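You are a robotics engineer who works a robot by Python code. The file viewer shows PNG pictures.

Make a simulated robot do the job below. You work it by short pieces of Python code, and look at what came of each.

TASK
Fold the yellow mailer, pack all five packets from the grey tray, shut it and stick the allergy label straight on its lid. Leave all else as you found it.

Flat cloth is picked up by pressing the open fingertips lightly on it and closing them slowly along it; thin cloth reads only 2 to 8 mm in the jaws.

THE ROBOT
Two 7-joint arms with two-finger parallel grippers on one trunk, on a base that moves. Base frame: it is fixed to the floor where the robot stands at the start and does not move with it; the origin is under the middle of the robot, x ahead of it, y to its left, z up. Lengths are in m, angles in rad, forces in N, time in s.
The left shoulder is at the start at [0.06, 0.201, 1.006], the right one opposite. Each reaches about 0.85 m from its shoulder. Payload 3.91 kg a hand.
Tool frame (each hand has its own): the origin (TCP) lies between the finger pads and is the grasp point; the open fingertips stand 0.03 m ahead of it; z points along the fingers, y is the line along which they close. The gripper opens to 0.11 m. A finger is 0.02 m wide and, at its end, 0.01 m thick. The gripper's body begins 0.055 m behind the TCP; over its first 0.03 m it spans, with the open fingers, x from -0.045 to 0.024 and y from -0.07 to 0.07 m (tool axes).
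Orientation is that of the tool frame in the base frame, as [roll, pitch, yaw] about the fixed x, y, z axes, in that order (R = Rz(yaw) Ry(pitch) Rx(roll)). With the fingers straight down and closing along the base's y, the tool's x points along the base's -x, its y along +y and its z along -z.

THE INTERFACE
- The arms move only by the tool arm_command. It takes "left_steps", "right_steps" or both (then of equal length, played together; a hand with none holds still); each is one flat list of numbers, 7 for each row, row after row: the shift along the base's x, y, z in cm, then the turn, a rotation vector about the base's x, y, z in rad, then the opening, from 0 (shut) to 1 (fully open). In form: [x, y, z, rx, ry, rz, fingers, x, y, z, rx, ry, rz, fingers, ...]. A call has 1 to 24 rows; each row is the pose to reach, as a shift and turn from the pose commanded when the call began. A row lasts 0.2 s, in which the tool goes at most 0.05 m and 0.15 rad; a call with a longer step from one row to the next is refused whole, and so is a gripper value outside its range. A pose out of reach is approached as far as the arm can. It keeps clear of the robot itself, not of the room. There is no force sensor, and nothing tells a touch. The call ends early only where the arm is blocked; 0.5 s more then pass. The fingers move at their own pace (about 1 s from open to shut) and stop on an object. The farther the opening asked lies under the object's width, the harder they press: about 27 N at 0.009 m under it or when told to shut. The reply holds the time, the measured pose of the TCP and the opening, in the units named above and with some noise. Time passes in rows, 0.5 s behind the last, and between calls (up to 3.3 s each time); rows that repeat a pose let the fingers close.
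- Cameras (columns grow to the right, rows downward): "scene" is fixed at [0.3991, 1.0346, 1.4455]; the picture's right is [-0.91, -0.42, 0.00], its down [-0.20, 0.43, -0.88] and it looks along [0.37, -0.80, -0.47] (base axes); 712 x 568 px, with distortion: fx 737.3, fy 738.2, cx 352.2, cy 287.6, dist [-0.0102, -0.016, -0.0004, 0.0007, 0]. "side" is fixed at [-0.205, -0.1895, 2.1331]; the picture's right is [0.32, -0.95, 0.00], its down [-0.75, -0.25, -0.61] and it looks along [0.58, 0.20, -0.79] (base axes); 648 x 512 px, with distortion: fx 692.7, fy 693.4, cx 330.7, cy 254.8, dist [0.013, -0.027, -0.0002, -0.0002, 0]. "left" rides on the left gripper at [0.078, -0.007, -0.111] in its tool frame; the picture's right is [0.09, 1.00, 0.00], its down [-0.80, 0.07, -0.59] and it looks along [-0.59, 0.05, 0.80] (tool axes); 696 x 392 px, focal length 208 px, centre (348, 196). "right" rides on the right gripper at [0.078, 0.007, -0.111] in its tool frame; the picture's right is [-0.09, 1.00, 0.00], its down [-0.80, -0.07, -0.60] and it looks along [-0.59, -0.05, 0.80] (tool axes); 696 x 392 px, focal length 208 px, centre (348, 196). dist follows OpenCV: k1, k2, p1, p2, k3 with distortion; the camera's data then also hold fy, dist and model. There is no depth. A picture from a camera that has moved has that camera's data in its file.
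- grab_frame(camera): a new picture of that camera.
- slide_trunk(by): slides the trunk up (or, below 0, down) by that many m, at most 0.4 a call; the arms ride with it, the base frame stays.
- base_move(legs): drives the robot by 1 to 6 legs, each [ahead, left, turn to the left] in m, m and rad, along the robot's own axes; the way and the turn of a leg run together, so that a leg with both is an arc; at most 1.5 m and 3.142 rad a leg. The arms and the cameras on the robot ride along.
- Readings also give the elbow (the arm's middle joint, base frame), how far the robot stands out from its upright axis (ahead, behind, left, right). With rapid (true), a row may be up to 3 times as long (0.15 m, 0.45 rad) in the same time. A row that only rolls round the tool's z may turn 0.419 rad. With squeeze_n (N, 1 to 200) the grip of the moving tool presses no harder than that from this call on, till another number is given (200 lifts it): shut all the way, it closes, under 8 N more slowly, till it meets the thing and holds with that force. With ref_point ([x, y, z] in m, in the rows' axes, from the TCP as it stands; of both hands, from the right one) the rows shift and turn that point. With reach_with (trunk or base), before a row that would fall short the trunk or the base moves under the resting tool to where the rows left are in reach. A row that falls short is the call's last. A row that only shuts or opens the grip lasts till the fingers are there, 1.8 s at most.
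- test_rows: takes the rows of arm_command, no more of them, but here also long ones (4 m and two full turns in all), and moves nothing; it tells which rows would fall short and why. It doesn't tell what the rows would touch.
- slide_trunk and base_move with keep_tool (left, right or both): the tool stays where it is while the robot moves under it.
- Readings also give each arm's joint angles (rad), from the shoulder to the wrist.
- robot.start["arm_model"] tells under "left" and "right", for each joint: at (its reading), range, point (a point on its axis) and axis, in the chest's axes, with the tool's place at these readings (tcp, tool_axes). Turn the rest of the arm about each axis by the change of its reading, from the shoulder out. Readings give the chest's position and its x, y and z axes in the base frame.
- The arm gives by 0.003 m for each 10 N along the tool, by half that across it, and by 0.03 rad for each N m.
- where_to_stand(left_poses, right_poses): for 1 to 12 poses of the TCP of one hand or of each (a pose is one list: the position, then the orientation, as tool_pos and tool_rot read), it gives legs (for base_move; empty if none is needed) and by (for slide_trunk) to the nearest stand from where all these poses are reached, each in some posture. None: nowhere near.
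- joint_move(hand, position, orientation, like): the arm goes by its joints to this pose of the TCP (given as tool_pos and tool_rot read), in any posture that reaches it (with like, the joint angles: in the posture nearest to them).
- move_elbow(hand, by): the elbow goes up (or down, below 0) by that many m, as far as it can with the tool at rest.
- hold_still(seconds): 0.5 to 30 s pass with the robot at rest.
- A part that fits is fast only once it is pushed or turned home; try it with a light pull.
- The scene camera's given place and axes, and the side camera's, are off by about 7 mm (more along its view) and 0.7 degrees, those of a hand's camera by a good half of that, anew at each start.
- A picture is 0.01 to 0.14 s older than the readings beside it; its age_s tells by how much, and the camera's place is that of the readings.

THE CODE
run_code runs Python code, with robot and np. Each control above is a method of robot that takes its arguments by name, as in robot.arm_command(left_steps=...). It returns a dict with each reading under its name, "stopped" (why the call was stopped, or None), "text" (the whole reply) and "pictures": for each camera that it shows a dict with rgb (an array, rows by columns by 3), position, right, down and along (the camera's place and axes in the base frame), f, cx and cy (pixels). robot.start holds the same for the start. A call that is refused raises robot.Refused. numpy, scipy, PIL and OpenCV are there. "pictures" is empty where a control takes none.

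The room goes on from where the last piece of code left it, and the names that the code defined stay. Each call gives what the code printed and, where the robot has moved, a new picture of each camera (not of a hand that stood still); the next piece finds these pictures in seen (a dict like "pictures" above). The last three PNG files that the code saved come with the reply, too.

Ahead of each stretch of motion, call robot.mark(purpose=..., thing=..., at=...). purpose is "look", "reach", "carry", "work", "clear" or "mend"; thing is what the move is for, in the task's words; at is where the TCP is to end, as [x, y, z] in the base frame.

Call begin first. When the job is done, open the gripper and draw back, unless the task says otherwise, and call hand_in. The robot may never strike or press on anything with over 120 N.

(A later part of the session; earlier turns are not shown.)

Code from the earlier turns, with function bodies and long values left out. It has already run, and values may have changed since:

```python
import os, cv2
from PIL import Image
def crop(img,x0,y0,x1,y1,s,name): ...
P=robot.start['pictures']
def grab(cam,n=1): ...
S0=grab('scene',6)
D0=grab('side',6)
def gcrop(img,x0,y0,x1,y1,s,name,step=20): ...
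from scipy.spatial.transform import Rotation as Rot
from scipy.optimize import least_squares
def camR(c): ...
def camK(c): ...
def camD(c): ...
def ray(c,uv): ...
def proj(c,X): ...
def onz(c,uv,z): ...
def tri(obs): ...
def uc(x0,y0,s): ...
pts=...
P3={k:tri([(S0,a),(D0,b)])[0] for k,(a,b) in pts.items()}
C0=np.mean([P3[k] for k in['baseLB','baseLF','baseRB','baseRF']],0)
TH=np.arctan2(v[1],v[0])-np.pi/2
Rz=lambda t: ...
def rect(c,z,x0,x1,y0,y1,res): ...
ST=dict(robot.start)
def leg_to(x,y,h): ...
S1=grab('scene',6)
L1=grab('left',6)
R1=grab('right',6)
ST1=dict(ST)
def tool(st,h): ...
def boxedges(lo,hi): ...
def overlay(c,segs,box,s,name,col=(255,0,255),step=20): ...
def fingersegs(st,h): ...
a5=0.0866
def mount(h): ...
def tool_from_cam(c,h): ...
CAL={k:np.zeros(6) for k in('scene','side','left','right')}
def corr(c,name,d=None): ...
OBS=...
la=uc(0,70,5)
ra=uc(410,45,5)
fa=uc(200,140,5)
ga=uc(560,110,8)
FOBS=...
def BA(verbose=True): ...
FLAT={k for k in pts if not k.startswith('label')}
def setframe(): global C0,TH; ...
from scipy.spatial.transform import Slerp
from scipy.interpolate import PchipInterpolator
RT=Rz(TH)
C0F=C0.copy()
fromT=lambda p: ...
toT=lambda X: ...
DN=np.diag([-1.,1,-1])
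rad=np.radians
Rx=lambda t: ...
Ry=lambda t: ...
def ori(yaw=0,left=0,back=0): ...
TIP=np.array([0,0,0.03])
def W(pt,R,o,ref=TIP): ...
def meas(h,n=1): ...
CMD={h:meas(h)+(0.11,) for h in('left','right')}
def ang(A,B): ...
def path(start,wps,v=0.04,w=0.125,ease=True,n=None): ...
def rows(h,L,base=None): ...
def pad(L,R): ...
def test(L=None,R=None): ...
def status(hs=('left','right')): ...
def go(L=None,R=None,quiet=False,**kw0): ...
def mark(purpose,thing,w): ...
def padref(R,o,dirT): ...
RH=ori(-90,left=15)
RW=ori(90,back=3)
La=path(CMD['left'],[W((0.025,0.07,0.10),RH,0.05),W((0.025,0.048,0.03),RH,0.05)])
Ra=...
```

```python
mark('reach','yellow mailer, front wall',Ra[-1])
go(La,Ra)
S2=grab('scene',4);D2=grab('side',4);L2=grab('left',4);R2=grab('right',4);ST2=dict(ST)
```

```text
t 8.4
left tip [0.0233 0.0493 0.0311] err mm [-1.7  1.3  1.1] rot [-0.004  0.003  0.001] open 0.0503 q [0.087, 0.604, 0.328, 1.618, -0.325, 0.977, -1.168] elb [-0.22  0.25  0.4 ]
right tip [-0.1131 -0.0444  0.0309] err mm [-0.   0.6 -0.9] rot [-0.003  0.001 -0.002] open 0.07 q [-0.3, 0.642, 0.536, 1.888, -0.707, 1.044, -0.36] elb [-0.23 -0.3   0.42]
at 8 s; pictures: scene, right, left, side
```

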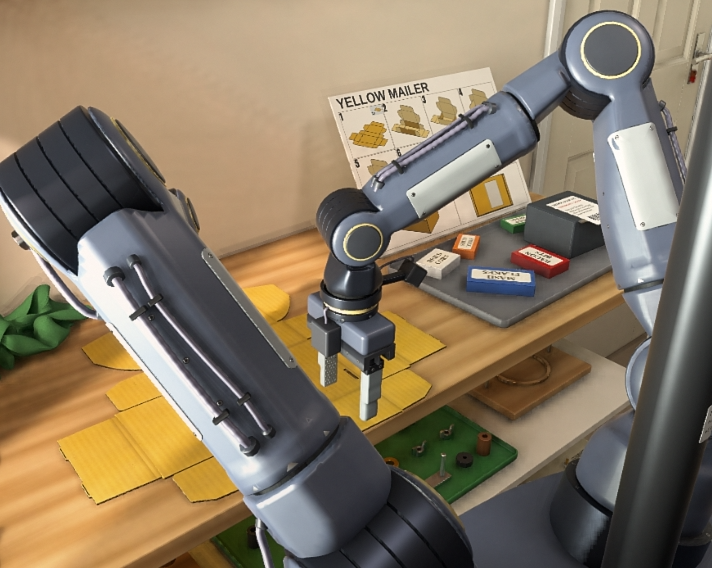

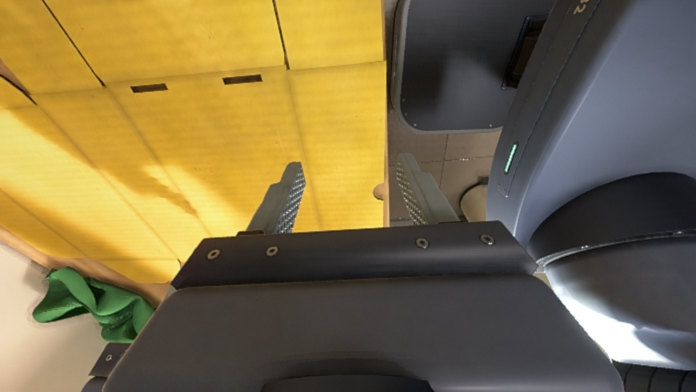

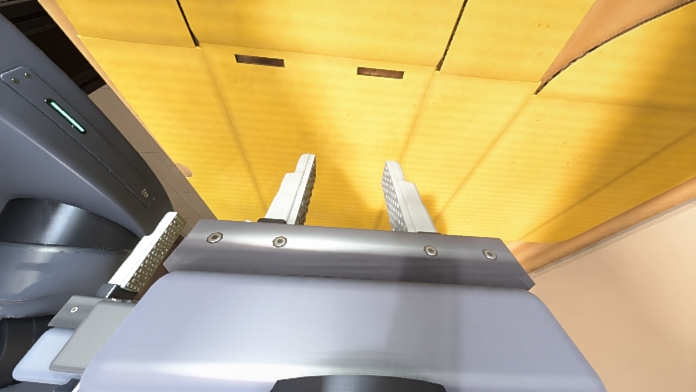

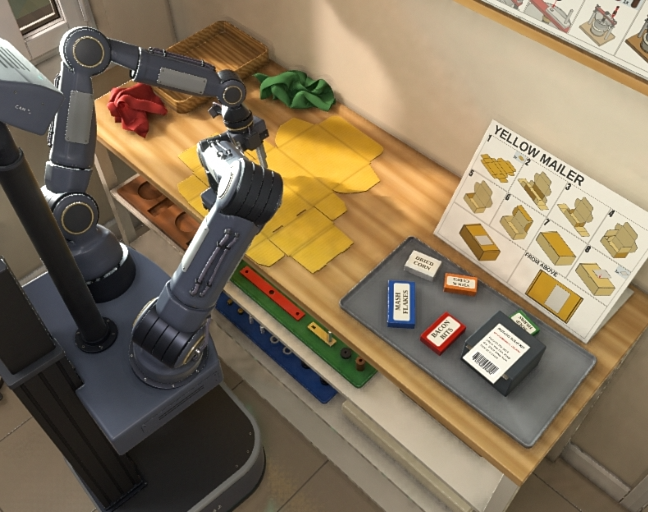

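```python
gcrop(R2['rgb'],0,0,420,220,3.5,'a.png')
gcrop(L2['rgb'],160,0,580,200,3.5,'b.png')
overlay(corr(S2,'scene'),fingersegs(ST2,'right'),(290,270,430,430),7,'c.png')
for h,c in(('left',L2),('right',R2)):
    p,R=tool_from_cam(c,h);p2,R2_=tool(ST2,h);print((p-p2)*1e3,Rot.from_matrix(R@R2_.T).as_rotvec())
```

```text
[ 0.1026  0.877  -0.7375] [0.0002 0.0008 0.0019]
[ 0.3534  0.6122 -1.1717] [-0.0009 -0.0007 -0.0039]
at 8 s; pictures: a.png, b.png, c.png
```

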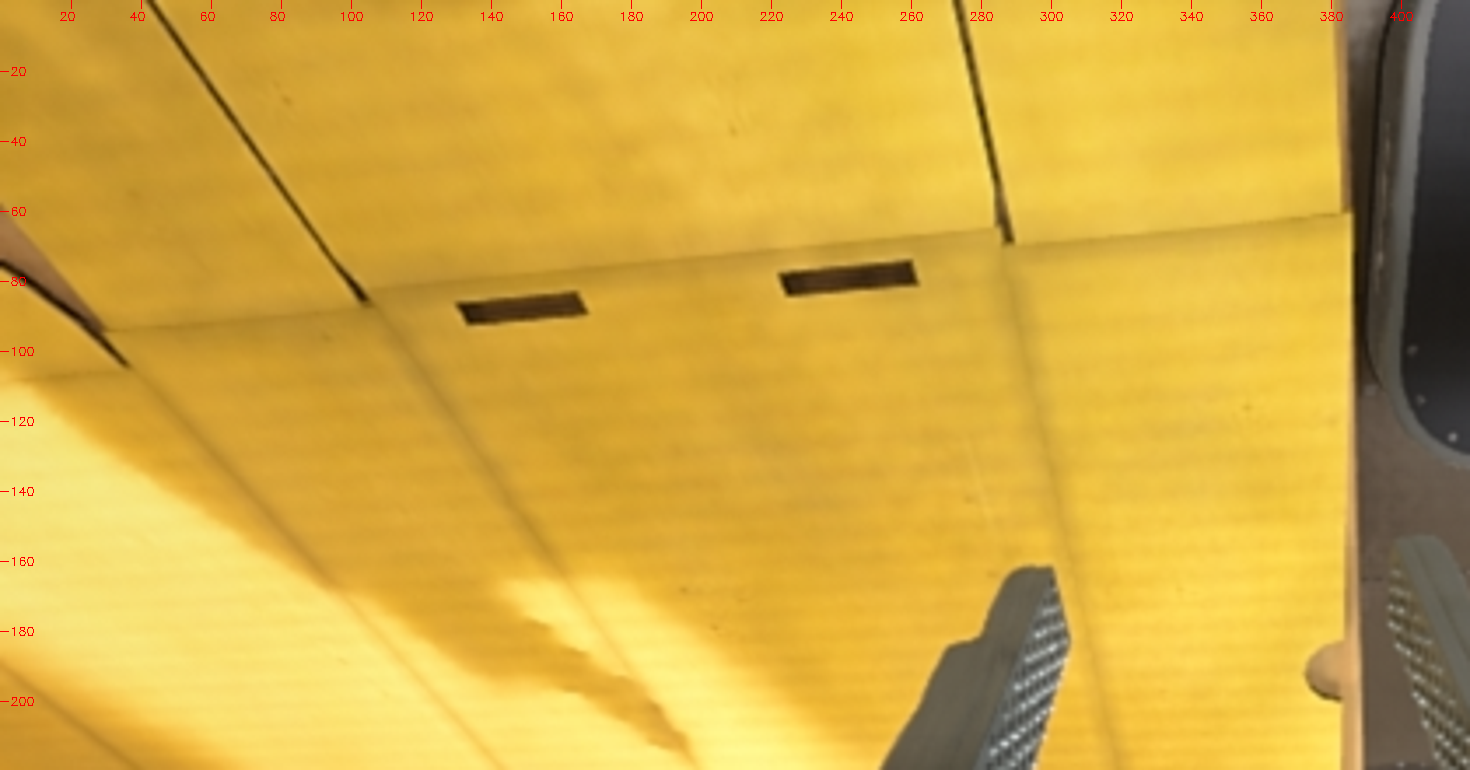

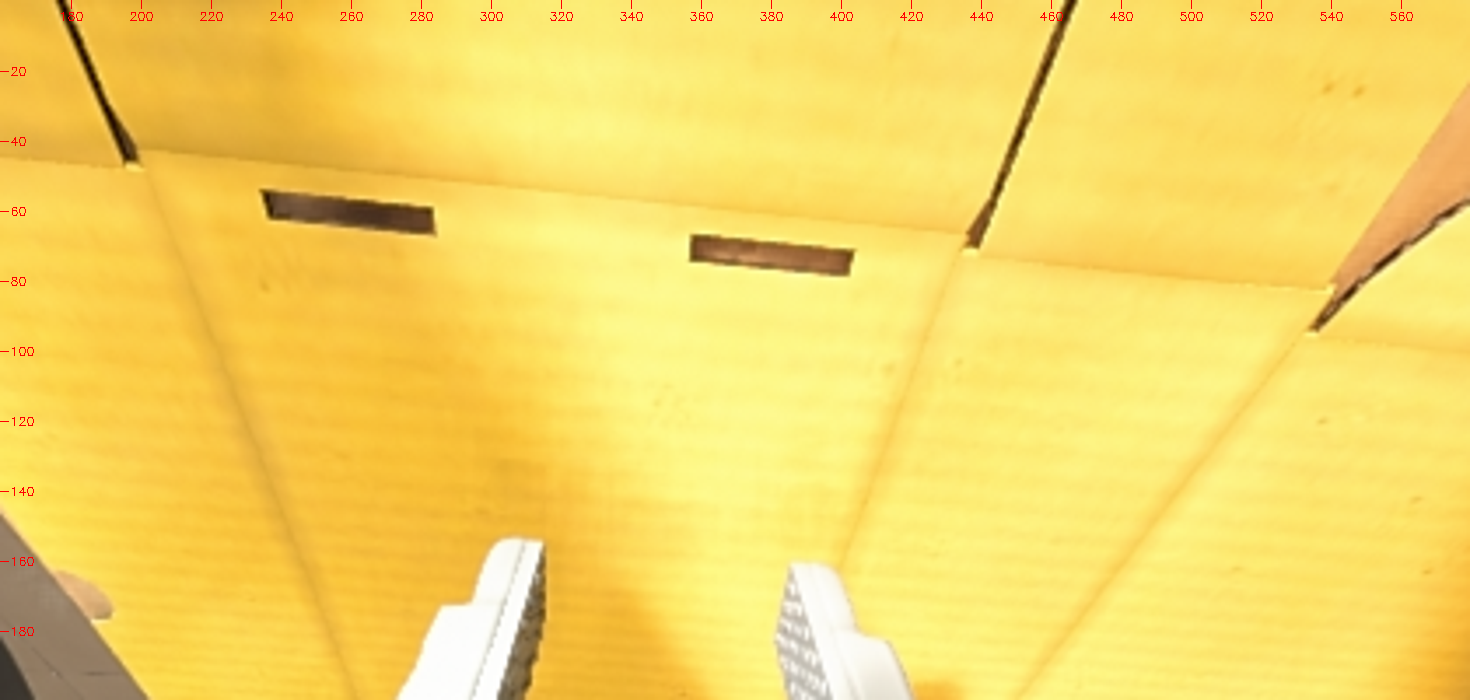

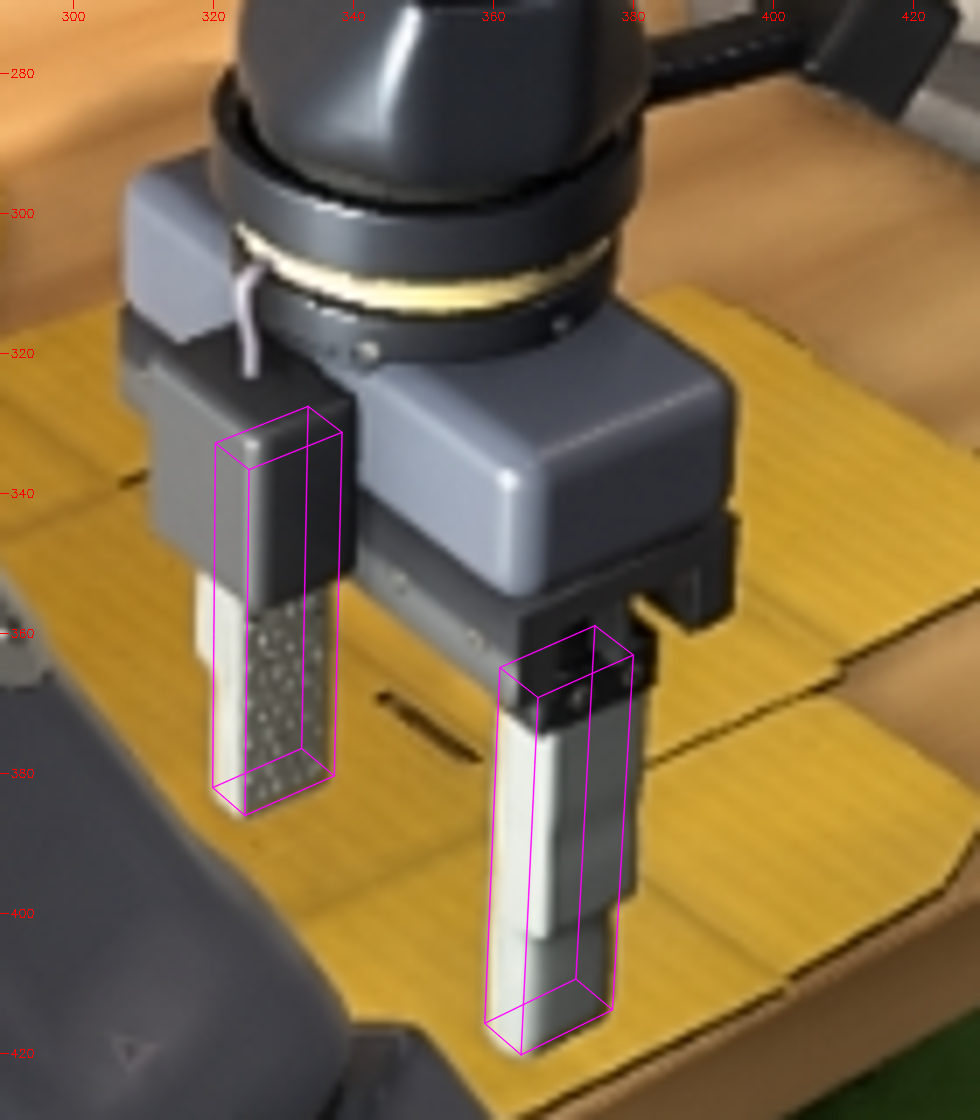

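```python
qa=uc(0,0,3.5);qb=uc(160,0,3.5)
for k,uv in dict(slotRB=(521.5,308),slotRF=(848,278),baseRB=(368,303),baseRF=(1010,243),lidRB=(129,365),frontR=(1353,213)).items(): OBS.append(('right',R2,k,qa(*uv),1.0))
for k,uv in dict(slotLF=(349,212),slotLB=(771,255),baseLF=(133,166),baseLB=(971,249),lidLB=(1312,330)).items(): OBS.append(('left',L2,k,qb(*uv),1.0))
gb=uc(290,270,7);tr=tool_from_cam(R2,'right')
for pt,uv in (((-0.01,-0.035,0.03),(244,817)),((0.01,-0.035,0.03),(333,779)),((-0.01,0.045,0.03),(523,1058)),((0.01,0.045,0.03),(611,1014))):
    s=np.sign(R2['right']@RT[:,0])
    OBS.append(('scene',S2,tr[0]+tr[1]@(np.array(pt)*[1,-s,1]),gb(*uv),0.6))
ZT=BA();setframe()
for k in P3: print(k,toT(P3[k]))
c=corr(R2,'right')
for uv in [(1353,213),(1351,400),(1344,640),(1342,705),(1306,672)]: print('edge',toT(onz(c,qa(*uv),ZT)))
for uv in [(1358,500),(1362,700)]: print('table edge',toT(onz(c,qa(*uv),ZT-0.002)))
for uv in [(1008,280),(1060,500),(1118,750)]: print('crease',toT(onz(c,qa(*uv),ZT)))
for uv in [(456,303),(578,292),(588,314),(467,325),(779,273),(911,260),(918,285),(787,297),(372,289),(995,227)]: print('slot',toT(onz(c,qa(*uv),ZT)))
```

```text
{'scene': array([-0.0034,  0.0047,  0.0049, -0.0061,  0.0008,  0.0021]), 'side': array([-0.0007,  0.0001,  0.0019,  0.0041,  0.0034,  0.0016]), 'left': array([-0.0003, -0.0002,  0.0018, -0.0015,  0.0051,  0.0001]), 'right': array([-0.0012, -0.0005,  0.0023,  0.002 , -0.0007,  0.001 ])} z 0.8617264077190764 0.00045623917236375363 half 0.055447381815153754 rms 0.5693095733244634 max 2.613107134839481 sd pt [0.0009 0.0008 0.0005]
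[0.8371 0.3523 0.8618] -0.48345732605710134
Lin_back [ 0.0649  0.2598 -0.0001]
Lin_front [-0.0661  0.2597 -0.0001]
Rin_back [ 0.0649 -0.2592 -0.0001]
Rin_front [-0.066  -0.2605 -0.0001]
slotLB [ 0.0372  0.1068 -0.    ]
slotLF [-0.0384  0.1069 -0.    ]
slotRB [ 0.0376 -0.1068 -0.    ]
slotRF [-0.0382 -0.1067  0.    ]
baseLB [ 0.0728  0.111  -0.0001]
baseLF [-0.0742  0.1111 -0.0001]
baseRB [ 0.0728 -0.1103 -0.0001]
baseRF [-0.0733 -0.1099 -0.0001]
lidLB [ 0.144   0.1029 -0.0002]
lidRB [ 0.1437 -0.1028 -0.0002]
dustL [ 0.2511  0.1636 -0.0001]
dustR [ 0.252  -0.1635 -0.0001]
dustL2 [ 0.2027  0.164  -0.0001]
dustR2 [ 0.204  -0.1641 -0.0001]
tuckL [ 0.2817  0.0968 -0.0001]
tuckR [ 0.2822 -0.0973 -0.0001]
earLF [-0.1249  0.1772 -0.0001]
earRF [-0.1242 -0.1775 -0.0001]
earLBb [ 0.0765  0.1768 -0.0001]
earRBb [ 0.0761 -0.1771 -0.0001]
frontL [-0.1424  0.1114 -0.0001]
frontR [-0.142  -0.1094 -0.0002]
label_tl [ 0.0864 -0.653   0.0775]
label_tr [ 0.0863 -0.7303  0.0773]
label_bl [-0.0274 -0.6526  0.076 ]
label_br [-0.0282 -0.7306  0.0764]
edge [-0.1421 -0.1093 -0.0001]
edge [-0.1425 -0.0742 -0.0001]
edge [-0.1418 -0.0106 -0.0001]
edge [-0.1416  0.012  -0.0001]
edge [-0.1313 -0.0003 -0.0001]
table edge [-0.1448 -0.0498 -0.0021]
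table edge [-0.1476  0.012  -0.0021]
crease [-0.0713 -0.1035 -0.0001]
crease [-0.0718 -0.0555 -0.0001]
crease [-0.0723  0.0267 -0.0001]
slot [ 0.0524 -0.109  -0.0001]
slot [ 0.0232 -0.1088 -0.0001]
slot [ 0.0236 -0.1045 -0.0001]
slot [ 0.0531 -0.1046 -0.0001]
slot [-0.023  -0.1087 -0.0001]
slot [-0.052  -0.1087 -0.0001]
slot [-0.052  -0.1041 -0.0001]
slot [-0.0227 -0.1042 -0.0001]
slot [ 0.0696 -0.1131 -0.0001]
slot [-0.0711 -0.1129 -0.0001]
at 8 s; pictures: none, as the robot has not moved
```

```python
La=path(CMD['left'],[W((0.025,0.048,0.004),RH,0.05)],v=0.02)+path(W((0.025,0.048,0.004),RH,0.05),[W((0.025,0.048,-0.001),RH,0.05)],v=0.003,ease=False)
La+=path(La[-1],[W((0.003,0.048,-0.001),RH,0.05)],v=0.008)
RW=ori(90,back=20);ref=padref(RW,0.07,(1,0,0))-[0,0,0.015]
Ra=path(CMD['right'],[W((-0.172,-0.045,0.03),RW,0.07,ref),W((-0.174,-0.045,-0.001),RW,0.07,ref)],n=len(La))
test(La,Ra)
mark('work','yellow mailer: draw it over the table edge',La[-1])
go(La,Ra)
R3=grab('right',3);L3=grab('left',3)
print(toT(ST['left_tool_pos']),CMD['left'][0])
gcrop(R3['rgb'],100,0,500,240,3.5,'a.png')
```

```text
every row is in reach
t 10.6
left tip [0.0038 0.049  0.0036] err mm [0.8 1.  4.6] rot [-0.006 -0.003  0.003] open 0.0498 q [0.103, 0.599, 0.314, 1.731, -0.344, 0.864, -1.152] elb [-0.22  0.26  0.4 ]
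right tip [-0.1368 -0.0454 -0.0047] err mm [-0.8 -0.4 -1.6] rot [-0.    -0.     0.001] open 0.07 q [-0.534, 0.604, 0.379, 2.185, -1.138, 0.785, 0.182] elb [-0.26 -0.26  0.44]
[0.0038 0.0577 0.0328] [0.003  0.0558 0.028 ]
at 11 s; pictures: scene, right, left, side, a.png
```

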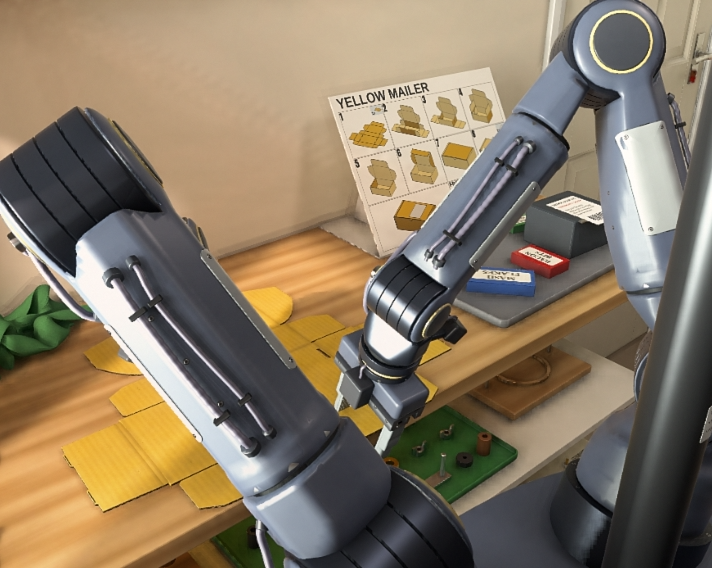

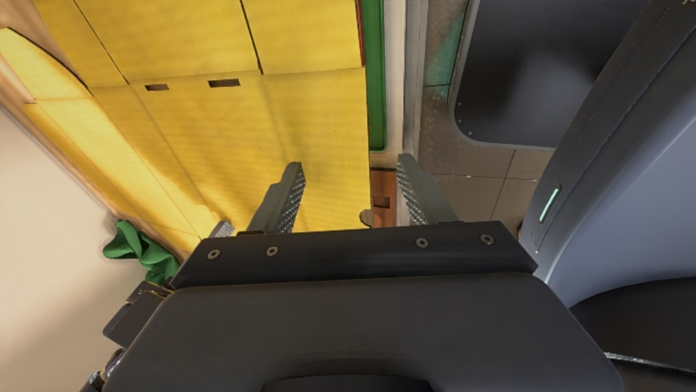

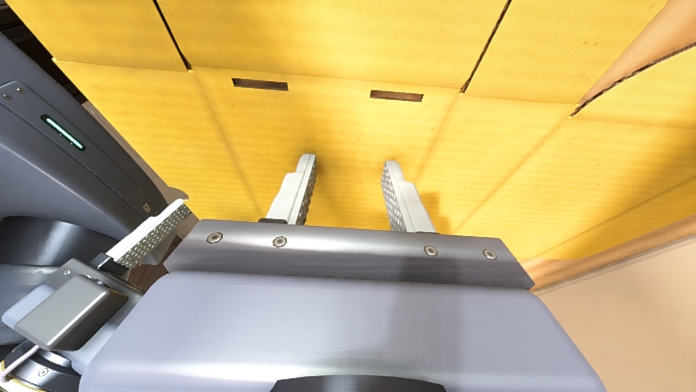

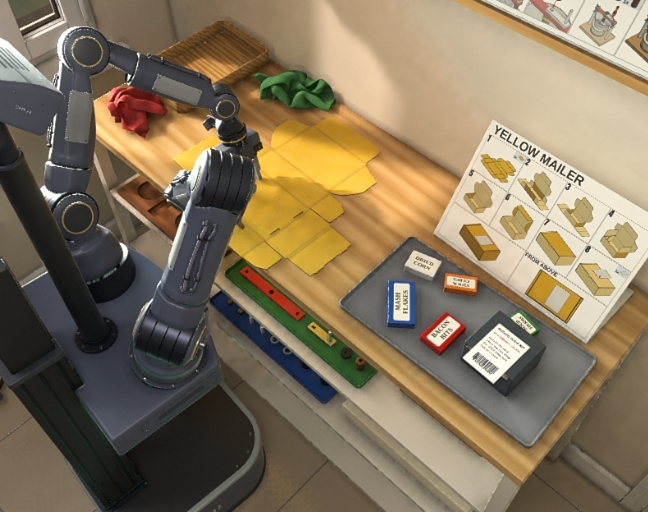

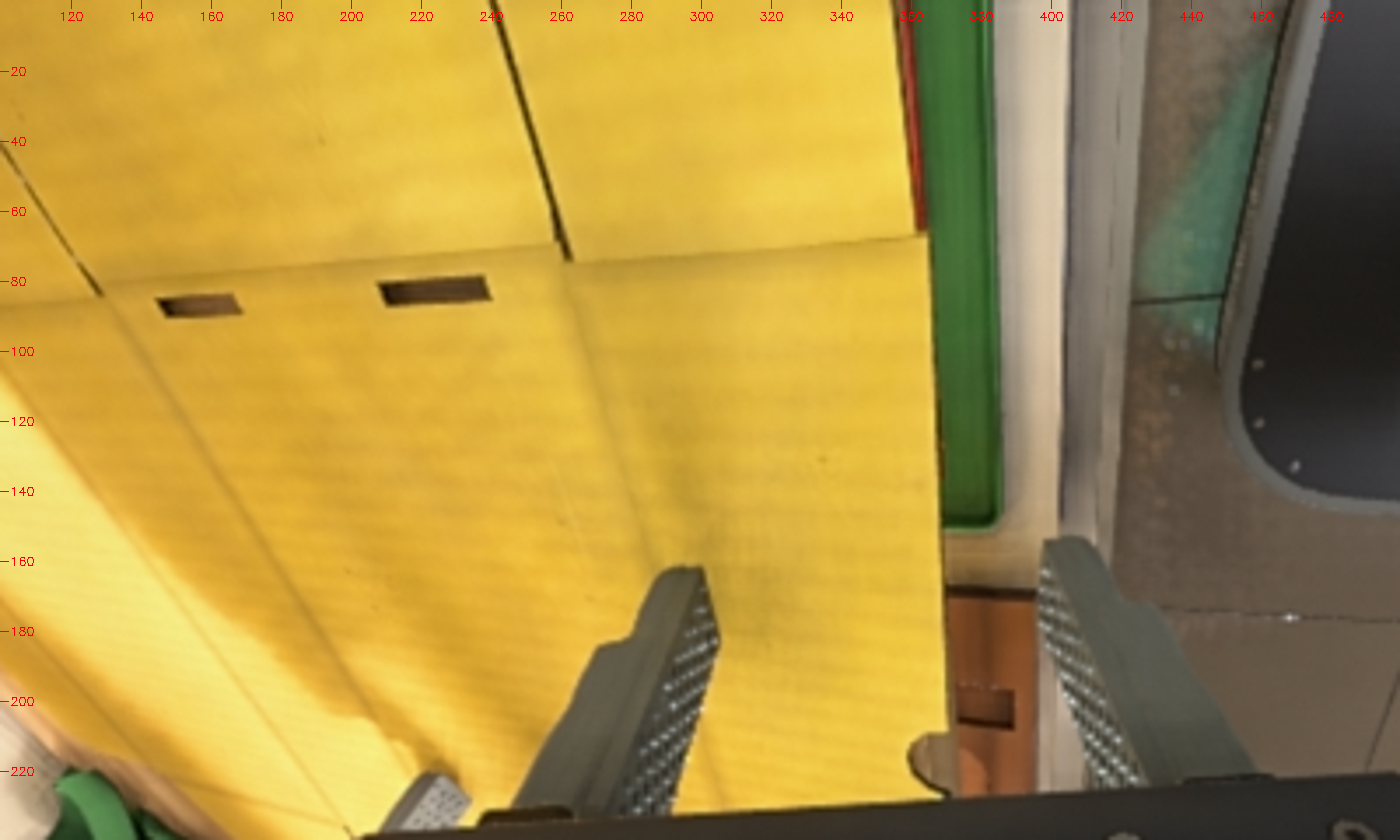

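```python
BX=dict(x=-0.014,y=0.,yaw=0.,F=0,B=0,lid=0,tuck=0,dL=0,dR=0,eFL=0,eFR=0,eBL=0,eBR=0,oL=0,sL=0,iL=0,oR=0,sR=0,iR=0)
def H4(R=np.eye(3),p=(0,0,0)):
    M=np.eye(4);M[:3,:3]=R;M[:3,3]=p;return M
def frames(b):
    "each panel: x out from its hinge, y along the hinge, z its inner side"
    B=H4(Rz(rad(b['yaw'])),(b['x'],b['y'],b.get('z',0)));f={'base':B}
    ch=lambda M,p,d,a:M@H4(Rz(rad(d)),p)@H4(Ry(-rad(a)))
    f['F']=ch(B,(-0.072,0,0),180,b['F']);f['B']=ch(B,(0.072,0,0),0,b['B'])
    f['lid']=ch(f['B'],(0.072,0,0),0,b['lid']);f['tuck']=ch(f['lid'],(0.138,0,0),0,b['tuck'])
    for n,s in(('L',1),('R',-1)):
        f['d'+n]=ch(f['lid'],(0,s*0.103,0),s*90,b['d'+n])
        f['eB'+n]=ch(f['B'],(0,s*0.110,0),s*90,b['eB'+n]);f['eF'+n]=ch(f['F'],(0,-s*0.110,0),-s*90,b['eF'+n])
        f['o'+n]=ch(B,(0,s*0.113,0),s*90,b['o'+n]);f['s'+n]=ch(f['o'+n],(0.072,0,0),0,b['s'+n]);f['i'+n]=ch(f['s'+n],(0.0065,0,0),0,b['i'+n])
    return f
rc=lambda l,w:[(0,-w),(l,-w),(l,w),(0,w)]
EAR=[(0,0.004),(0.067,0.004),(0.067,0.052),(0.042,0.068),(0,0.068)]
DUST=[(0,0.002),(0.02,0.011),(0.04,0.029),(0.061,0.059),(0.061,0.108),(0,0.133)]
fl=lambda P,s:[(a,s*b) for a,b in P]
POLY=dict(base=[(-.072,-.113),(.072,-.113),(.072,.113),(-.072,.113)],F=rc(.070,.110),B=rc(.072,.110),lid=rc(.138,.103),tuck=[(0,-.097),(.05,-.096),(.061,-.09),(.065,-.08),(.065,.08),(.061,.09),(.05,.096),(0,.097)],
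 dL=fl(DUST,-1),dR=fl(DUST,1),eBL=fl(EAR,-1),eBR=fl(EAR,1),eFL=fl(EAR,1),eFR=fl(EAR,-1))
for n in'LR':
    POLY['o'+n]=rc(.072,.071);POLY['s'+n]=rc(.0065,.066)
    POLY['i'+n]=[(0,-.0655),(.0683,-.0655),(.0683,-.051),(.071,-.05),(.071,-.026),(.0683,-.025),(.0683,.025),(.071,.026),(.071,.05),(.0683,.051),(.0683,.0655),(0,.0655)]
def bp(b,pan,x,y,z=0): return (frames(b)[pan]@[x,y,z,1])[:3]
def boxsegs(b,only=None):
    f=frames(b);S=[]
    L=[(k,POLY[k]) for k in POLY if only is None or k in only]+[('base',[(sx*.023,sy*.1045),(sx*.0525,sy*.1045),(sx*.0525,sy*.109),(sx*.023,sy*.109)]) for sx in(1,-1) for sy in(1,-1)]
    for k,Pl in L:
        Q=[fromT((f[k]@[x,y,0,1])[:3]) for x,y in Pl];S+=list(zip(Q,Q[1:]+Q[:1]))
    return S
def fitbox(obs,keys,b=None):
    b=dict(b or BX);sc=np.array([0.001 if k in'xyz' else 1. for k in keys])
    def f(x):
        bb=dict(b,**dict(zip(keys,x*sc)));return np.concatenate([proj(c,fromT(bp(bb,*pt)))[0]-uv for c,pt,uv in obs])
    s=least_squares(f,np.array([b.get(k,0) for k in keys])/sc,diff_step=None)
    b.update(zip(keys,map(float,s.x*sc)));print({k:round(b[k],4) for k in keys},'res',np.round(s.fun,1));return b
q=uc(100,0,3.5);c=corr(R3,'right');cl=corr(L3,'left')
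BX=fitbox([(c,('base',.0378,-.1068),q(200,306)),(c,('base',-.0378,-.1068),q(434,290)),(c,('F',.070,.110),q(927,235)),(cl,('base',-.0378,.1068),(260,84)),(cl,('base',.0378,.1068),(396.5,96))],['x','y','yaw'])
print([toT(onz(c,q(*uv),ZT)) for uv in[(927,235),(948,730),(940,500)]])
overlay(c,boxsegs(BX),(0,0,500,280),3,'a.png')
overlay(corr(grab('side',2),'side'),boxsegs(BX),(165,100,395,285),5,'b.png')
```

```text
{'x': -0.0119, 'y': -0.0007, 'yaw': 0.2676} res [-2.8 -1.5 -1.2 -0.8  1.5 -0.1 -0.3 -1.8  0.3 -1.4]
[array([-0.1526, -0.1113, -0.0001]), array([-0.1539, -0.0139, -0.0001]), array([-0.1535, -0.0694, -0.0001])]
at 11 s; pictures: a.png, b.png
```

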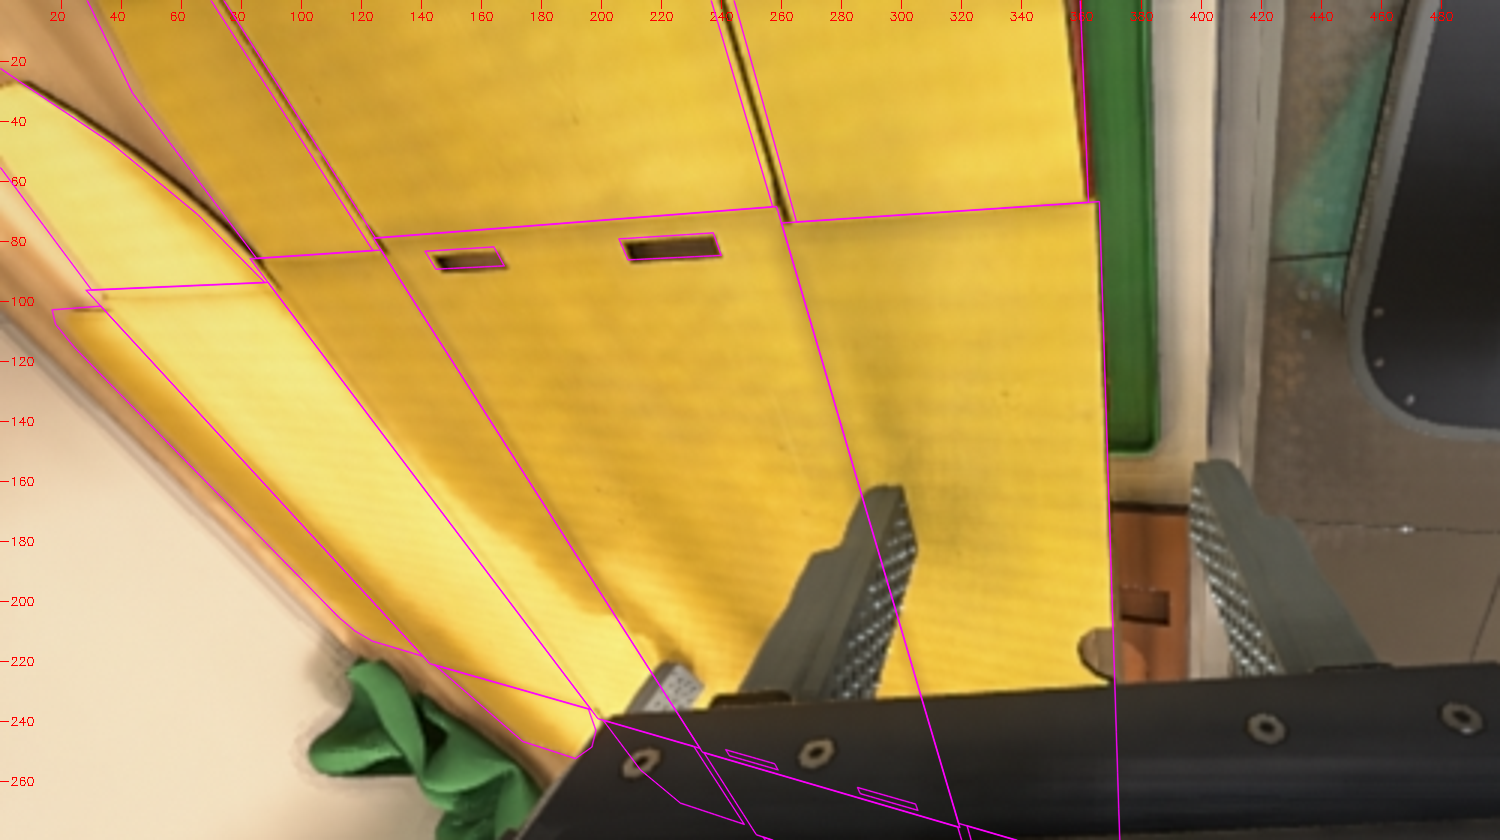

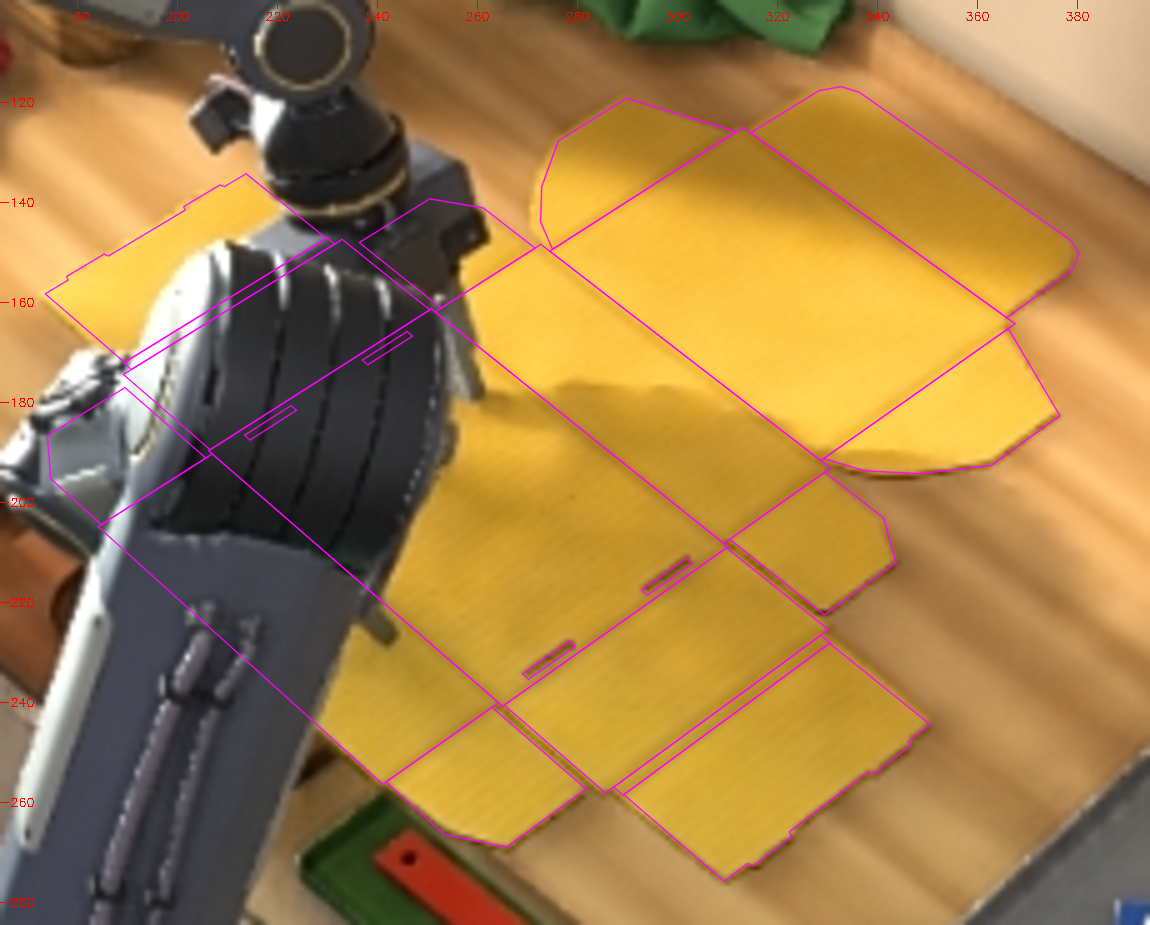

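```python
def frontpose(th,dl=0.002,s=0.012,y=-0.045,lean=20,o=0.07):
    R=ori(90,back=lean);tipref=padref(R,o,(1,0,0));hx=BX['x']-0.072;H=0.0695-dl;t=rad(th)
    if th<=90-lean: return W((hx-H*np.cos(t),y,H*np.sin(t)-0.001),R,o,tipref-[0,0,s])
    r=H-s;return W((hx-r*np.cos(t),y,r*np.sin(t)-0.001),R,o,tipref)
Ra=path(CMD['right'],[frontpose(0,dl=-0.003)],v=0.012,ease=False)+[frontpose(1,dl=0.001)]+[frontpose(t) for t in(4,9,15,22,29,36,43,50)]
test(None,Ra)
mark('work','yellow mailer: fold up the front wall',frontpose(110))
go(None,Ra)
def show(b,cam,box=None,s=2,name='a.png',only=None,n=2):
    c=corr(grab(cam,n),cam);h,w=c['rgb'].shape[:2];overlay(c,boxsegs(b,only) if b else [],box or (0,0,w,h),s,name);return c
c=show(dict(BX,F=50),'right',only=['base','F','eFR','eFL','oR'])
```

```text
every row is in reach
t 13.2
left tip [0.0033 0.0498 0.0044] err mm [0.3 1.8 5.4] rot [-0.005 -0.003  0.005] open 0.0498 q [0.103, 0.599, 0.314, 1.731, -0.344, 0.864, -1.15] elb [-0.22  0.26  0.4 ]
right tip [-0.0923 -0.0456  0.0489] err mm [-1.9 -0.6 -2.5] rot [0.001 0.011 0.005] open 0.0709 q [-0.431, 0.536, 0.442, 2.009, -0.949, 0.906, -0.14] elb [-0.27 -0.29  0.44]
at 13 s; pictures: scene, right, side, a.png
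```

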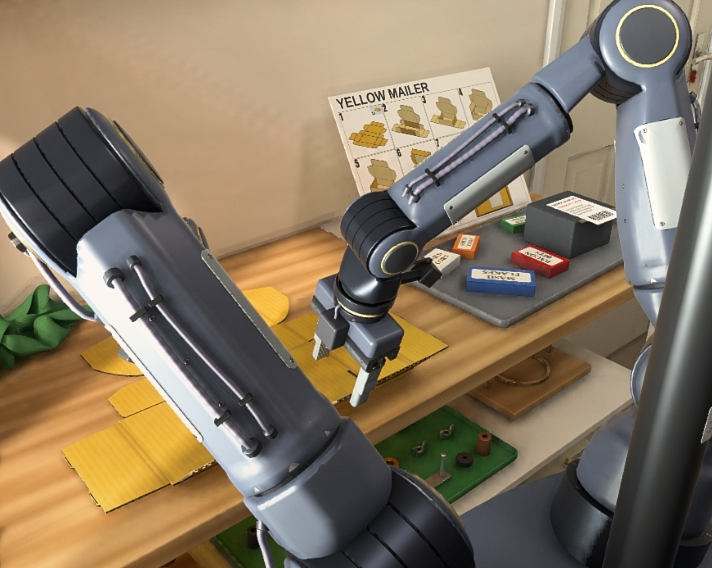

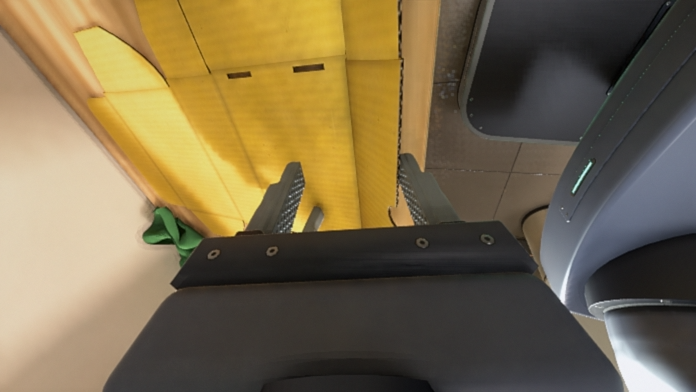

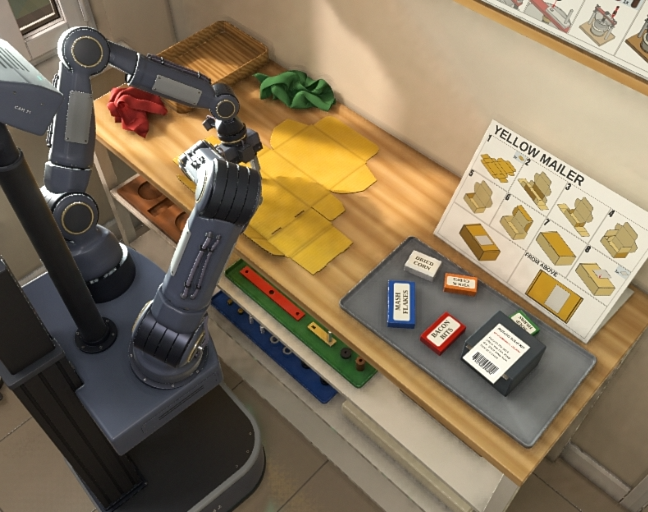

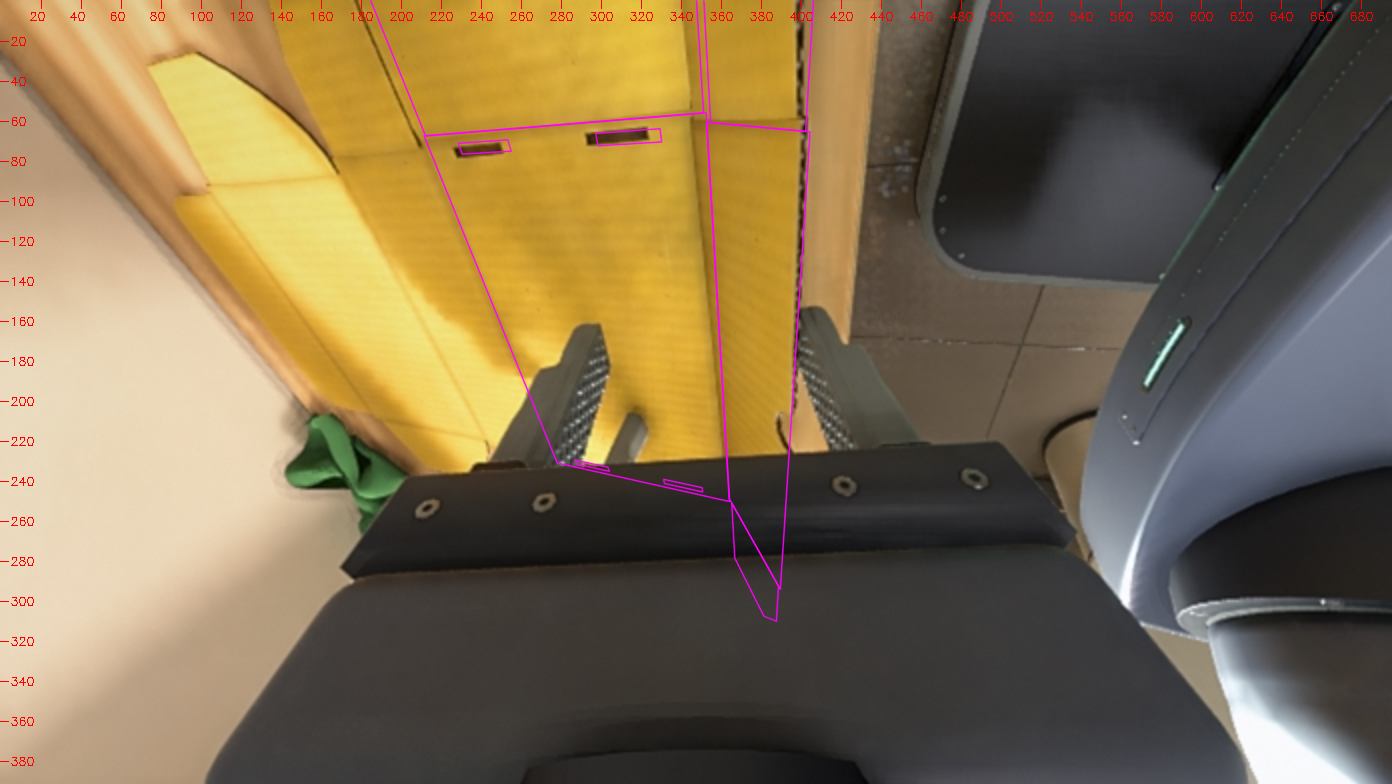

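```python
q=uc(0,0,2);cd=corr(grab('side',3),'side')
BX=fitbox([(c,('base',.0378,-.1068),q(479,150)),(c,('base',-.0378,-.1068),q(618,136)),(c,('F',.070,.110),q(801,119)),(c,('dR',.061,.108),q(149,64)),(c,('dR',.061,.059),q(197,52))],['x','y','yaw','F'],dict(BX,F=50))
def frontpose(th,dl=0.001,s=0.012,y=-0.045,lean=20,o=0.07):
    R=ori(90,back=lean);tipref=padref(R,o,(1,0,0));hx=bp(BX,'base',-0.072,y)[0];H=0.0695-dl;t=rad(th)
    if th<=90-lean: return W((hx-H*np.cos(t),y,H*np.sin(t)-0.001),R,o,tipref-[0,0,s])
    r=H-s;return W((hx-r*np.cos(t)-0.001*np.sin(t),y,r*np.sin(t)-0.001),R,o,tipref)
Ra=[frontpose(t) for t in(55,62,70,80,90,100,107,112)]
go(None,Ra)
c=show(dict(BX,F=112),'right',only=['base','F','eFR','eFL','oR'])
```

```text
{'x': -0.0121, 'y': -0.0, 'yaw': 1.964, 'F': 49.1429} res [ 0.6  0.7  1.4  0.1 -0.  -0.2 -1.4  1.3 -2.   0.2]
t 15.1
left tip [0.0034 0.0496 0.0044] err mm [0.4 1.6 5.4] rot [-0.006 -0.003  0.006] open 0.0499 q [0.103, 0.599, 0.314, 1.733, -0.344, 0.862, -1.15] elb [-0.22  0.26  0.4 ]
right tip [-0.0318 -0.044   0.0638] err mm [-2.4  1.   0.5] rot [0.004 0.011 0.002] open 0.0708 q [-0.37, 0.604, 0.428, 1.819, -0.922, 0.955, -0.311] elb [-0.25 -0.29  0.43]
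at 15 s; pictures: scene, right, side, a.png
```

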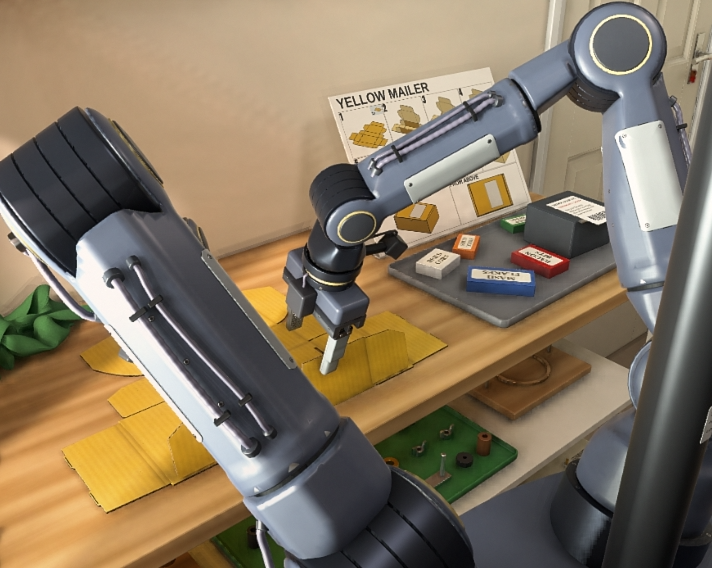

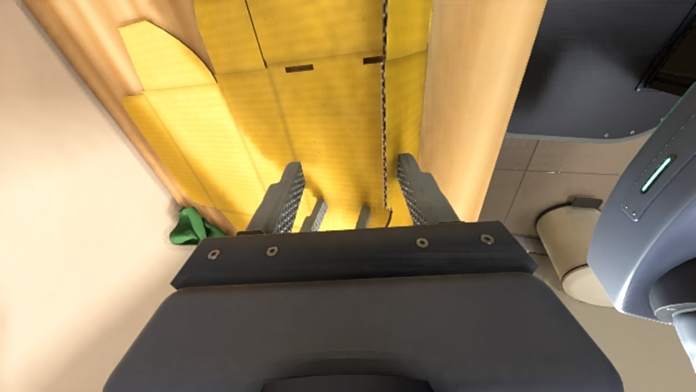

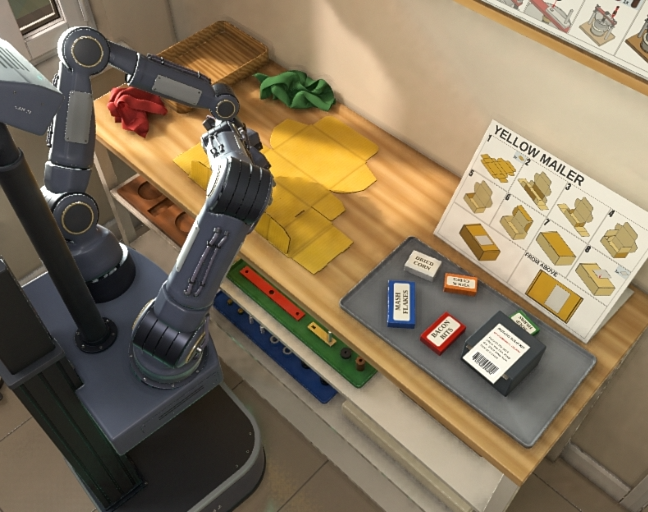

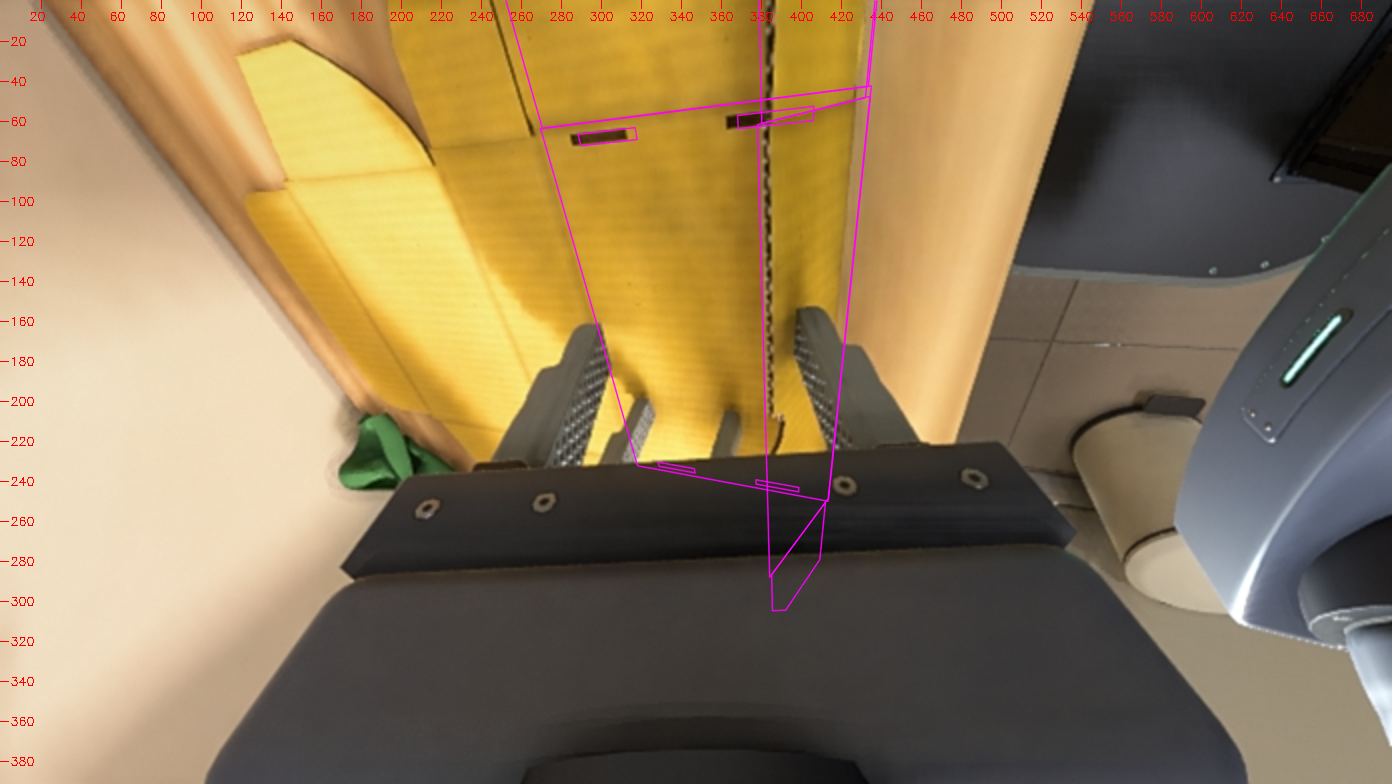

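```python
BX=fitbox([(c,('base',.0378,-.1068),q(598,137)),(c,('base',-.023,-.1068),q(727,123)),(c,('F',.070,.110),q(764,116)),(c,('dR',.061,.108),q(236,55)),(c,('dR',.061,.059),q(291,40))],['x','y','yaw','F'],dict(BX,F=110))
Ra=[frontpose(t) for t in(95,80,68)]
mark('clear','yellow mailer: front wall',Ra[-1])
go(None,Ra)
c=show(dict(BX,F=80),'right',only=['base','F','eFR','eFL','oR'])
c2=show(dict(BX,F=80),'scene',(40,260,460,520),3,'b.png')
```

```text
{'x': -0.0087, 'y': -0.0007, 'yaw': 2.4208, 'F': 106.2888} res [ 0.2 -0.5  0.2 -1.6  0.1  1.2 -0.2  0.8 -0.6 -0.1]
t 16.1
left tip [0.0034 0.0496 0.0043] err mm [0.4 1.6 5.3] rot [-0.006 -0.003  0.006] open 0.0499 q [0.103, 0.597, 0.314, 1.733, -0.344, 0.862, -1.15] elb [-0.22  0.26  0.4 ]
right tip [-0.0679 -0.0449  0.063 ] err mm [-0.4  0.1 -0.2] rot [ 0.003 -0.001  0.001] open 0.0703 q [-0.414, 0.543, 0.436, 1.929, -0.927, 0.935, -0.218] elb [-0.26 -0.29  0.44]
at 16 s; pictures: scene, right, side, a.png, b.png
```

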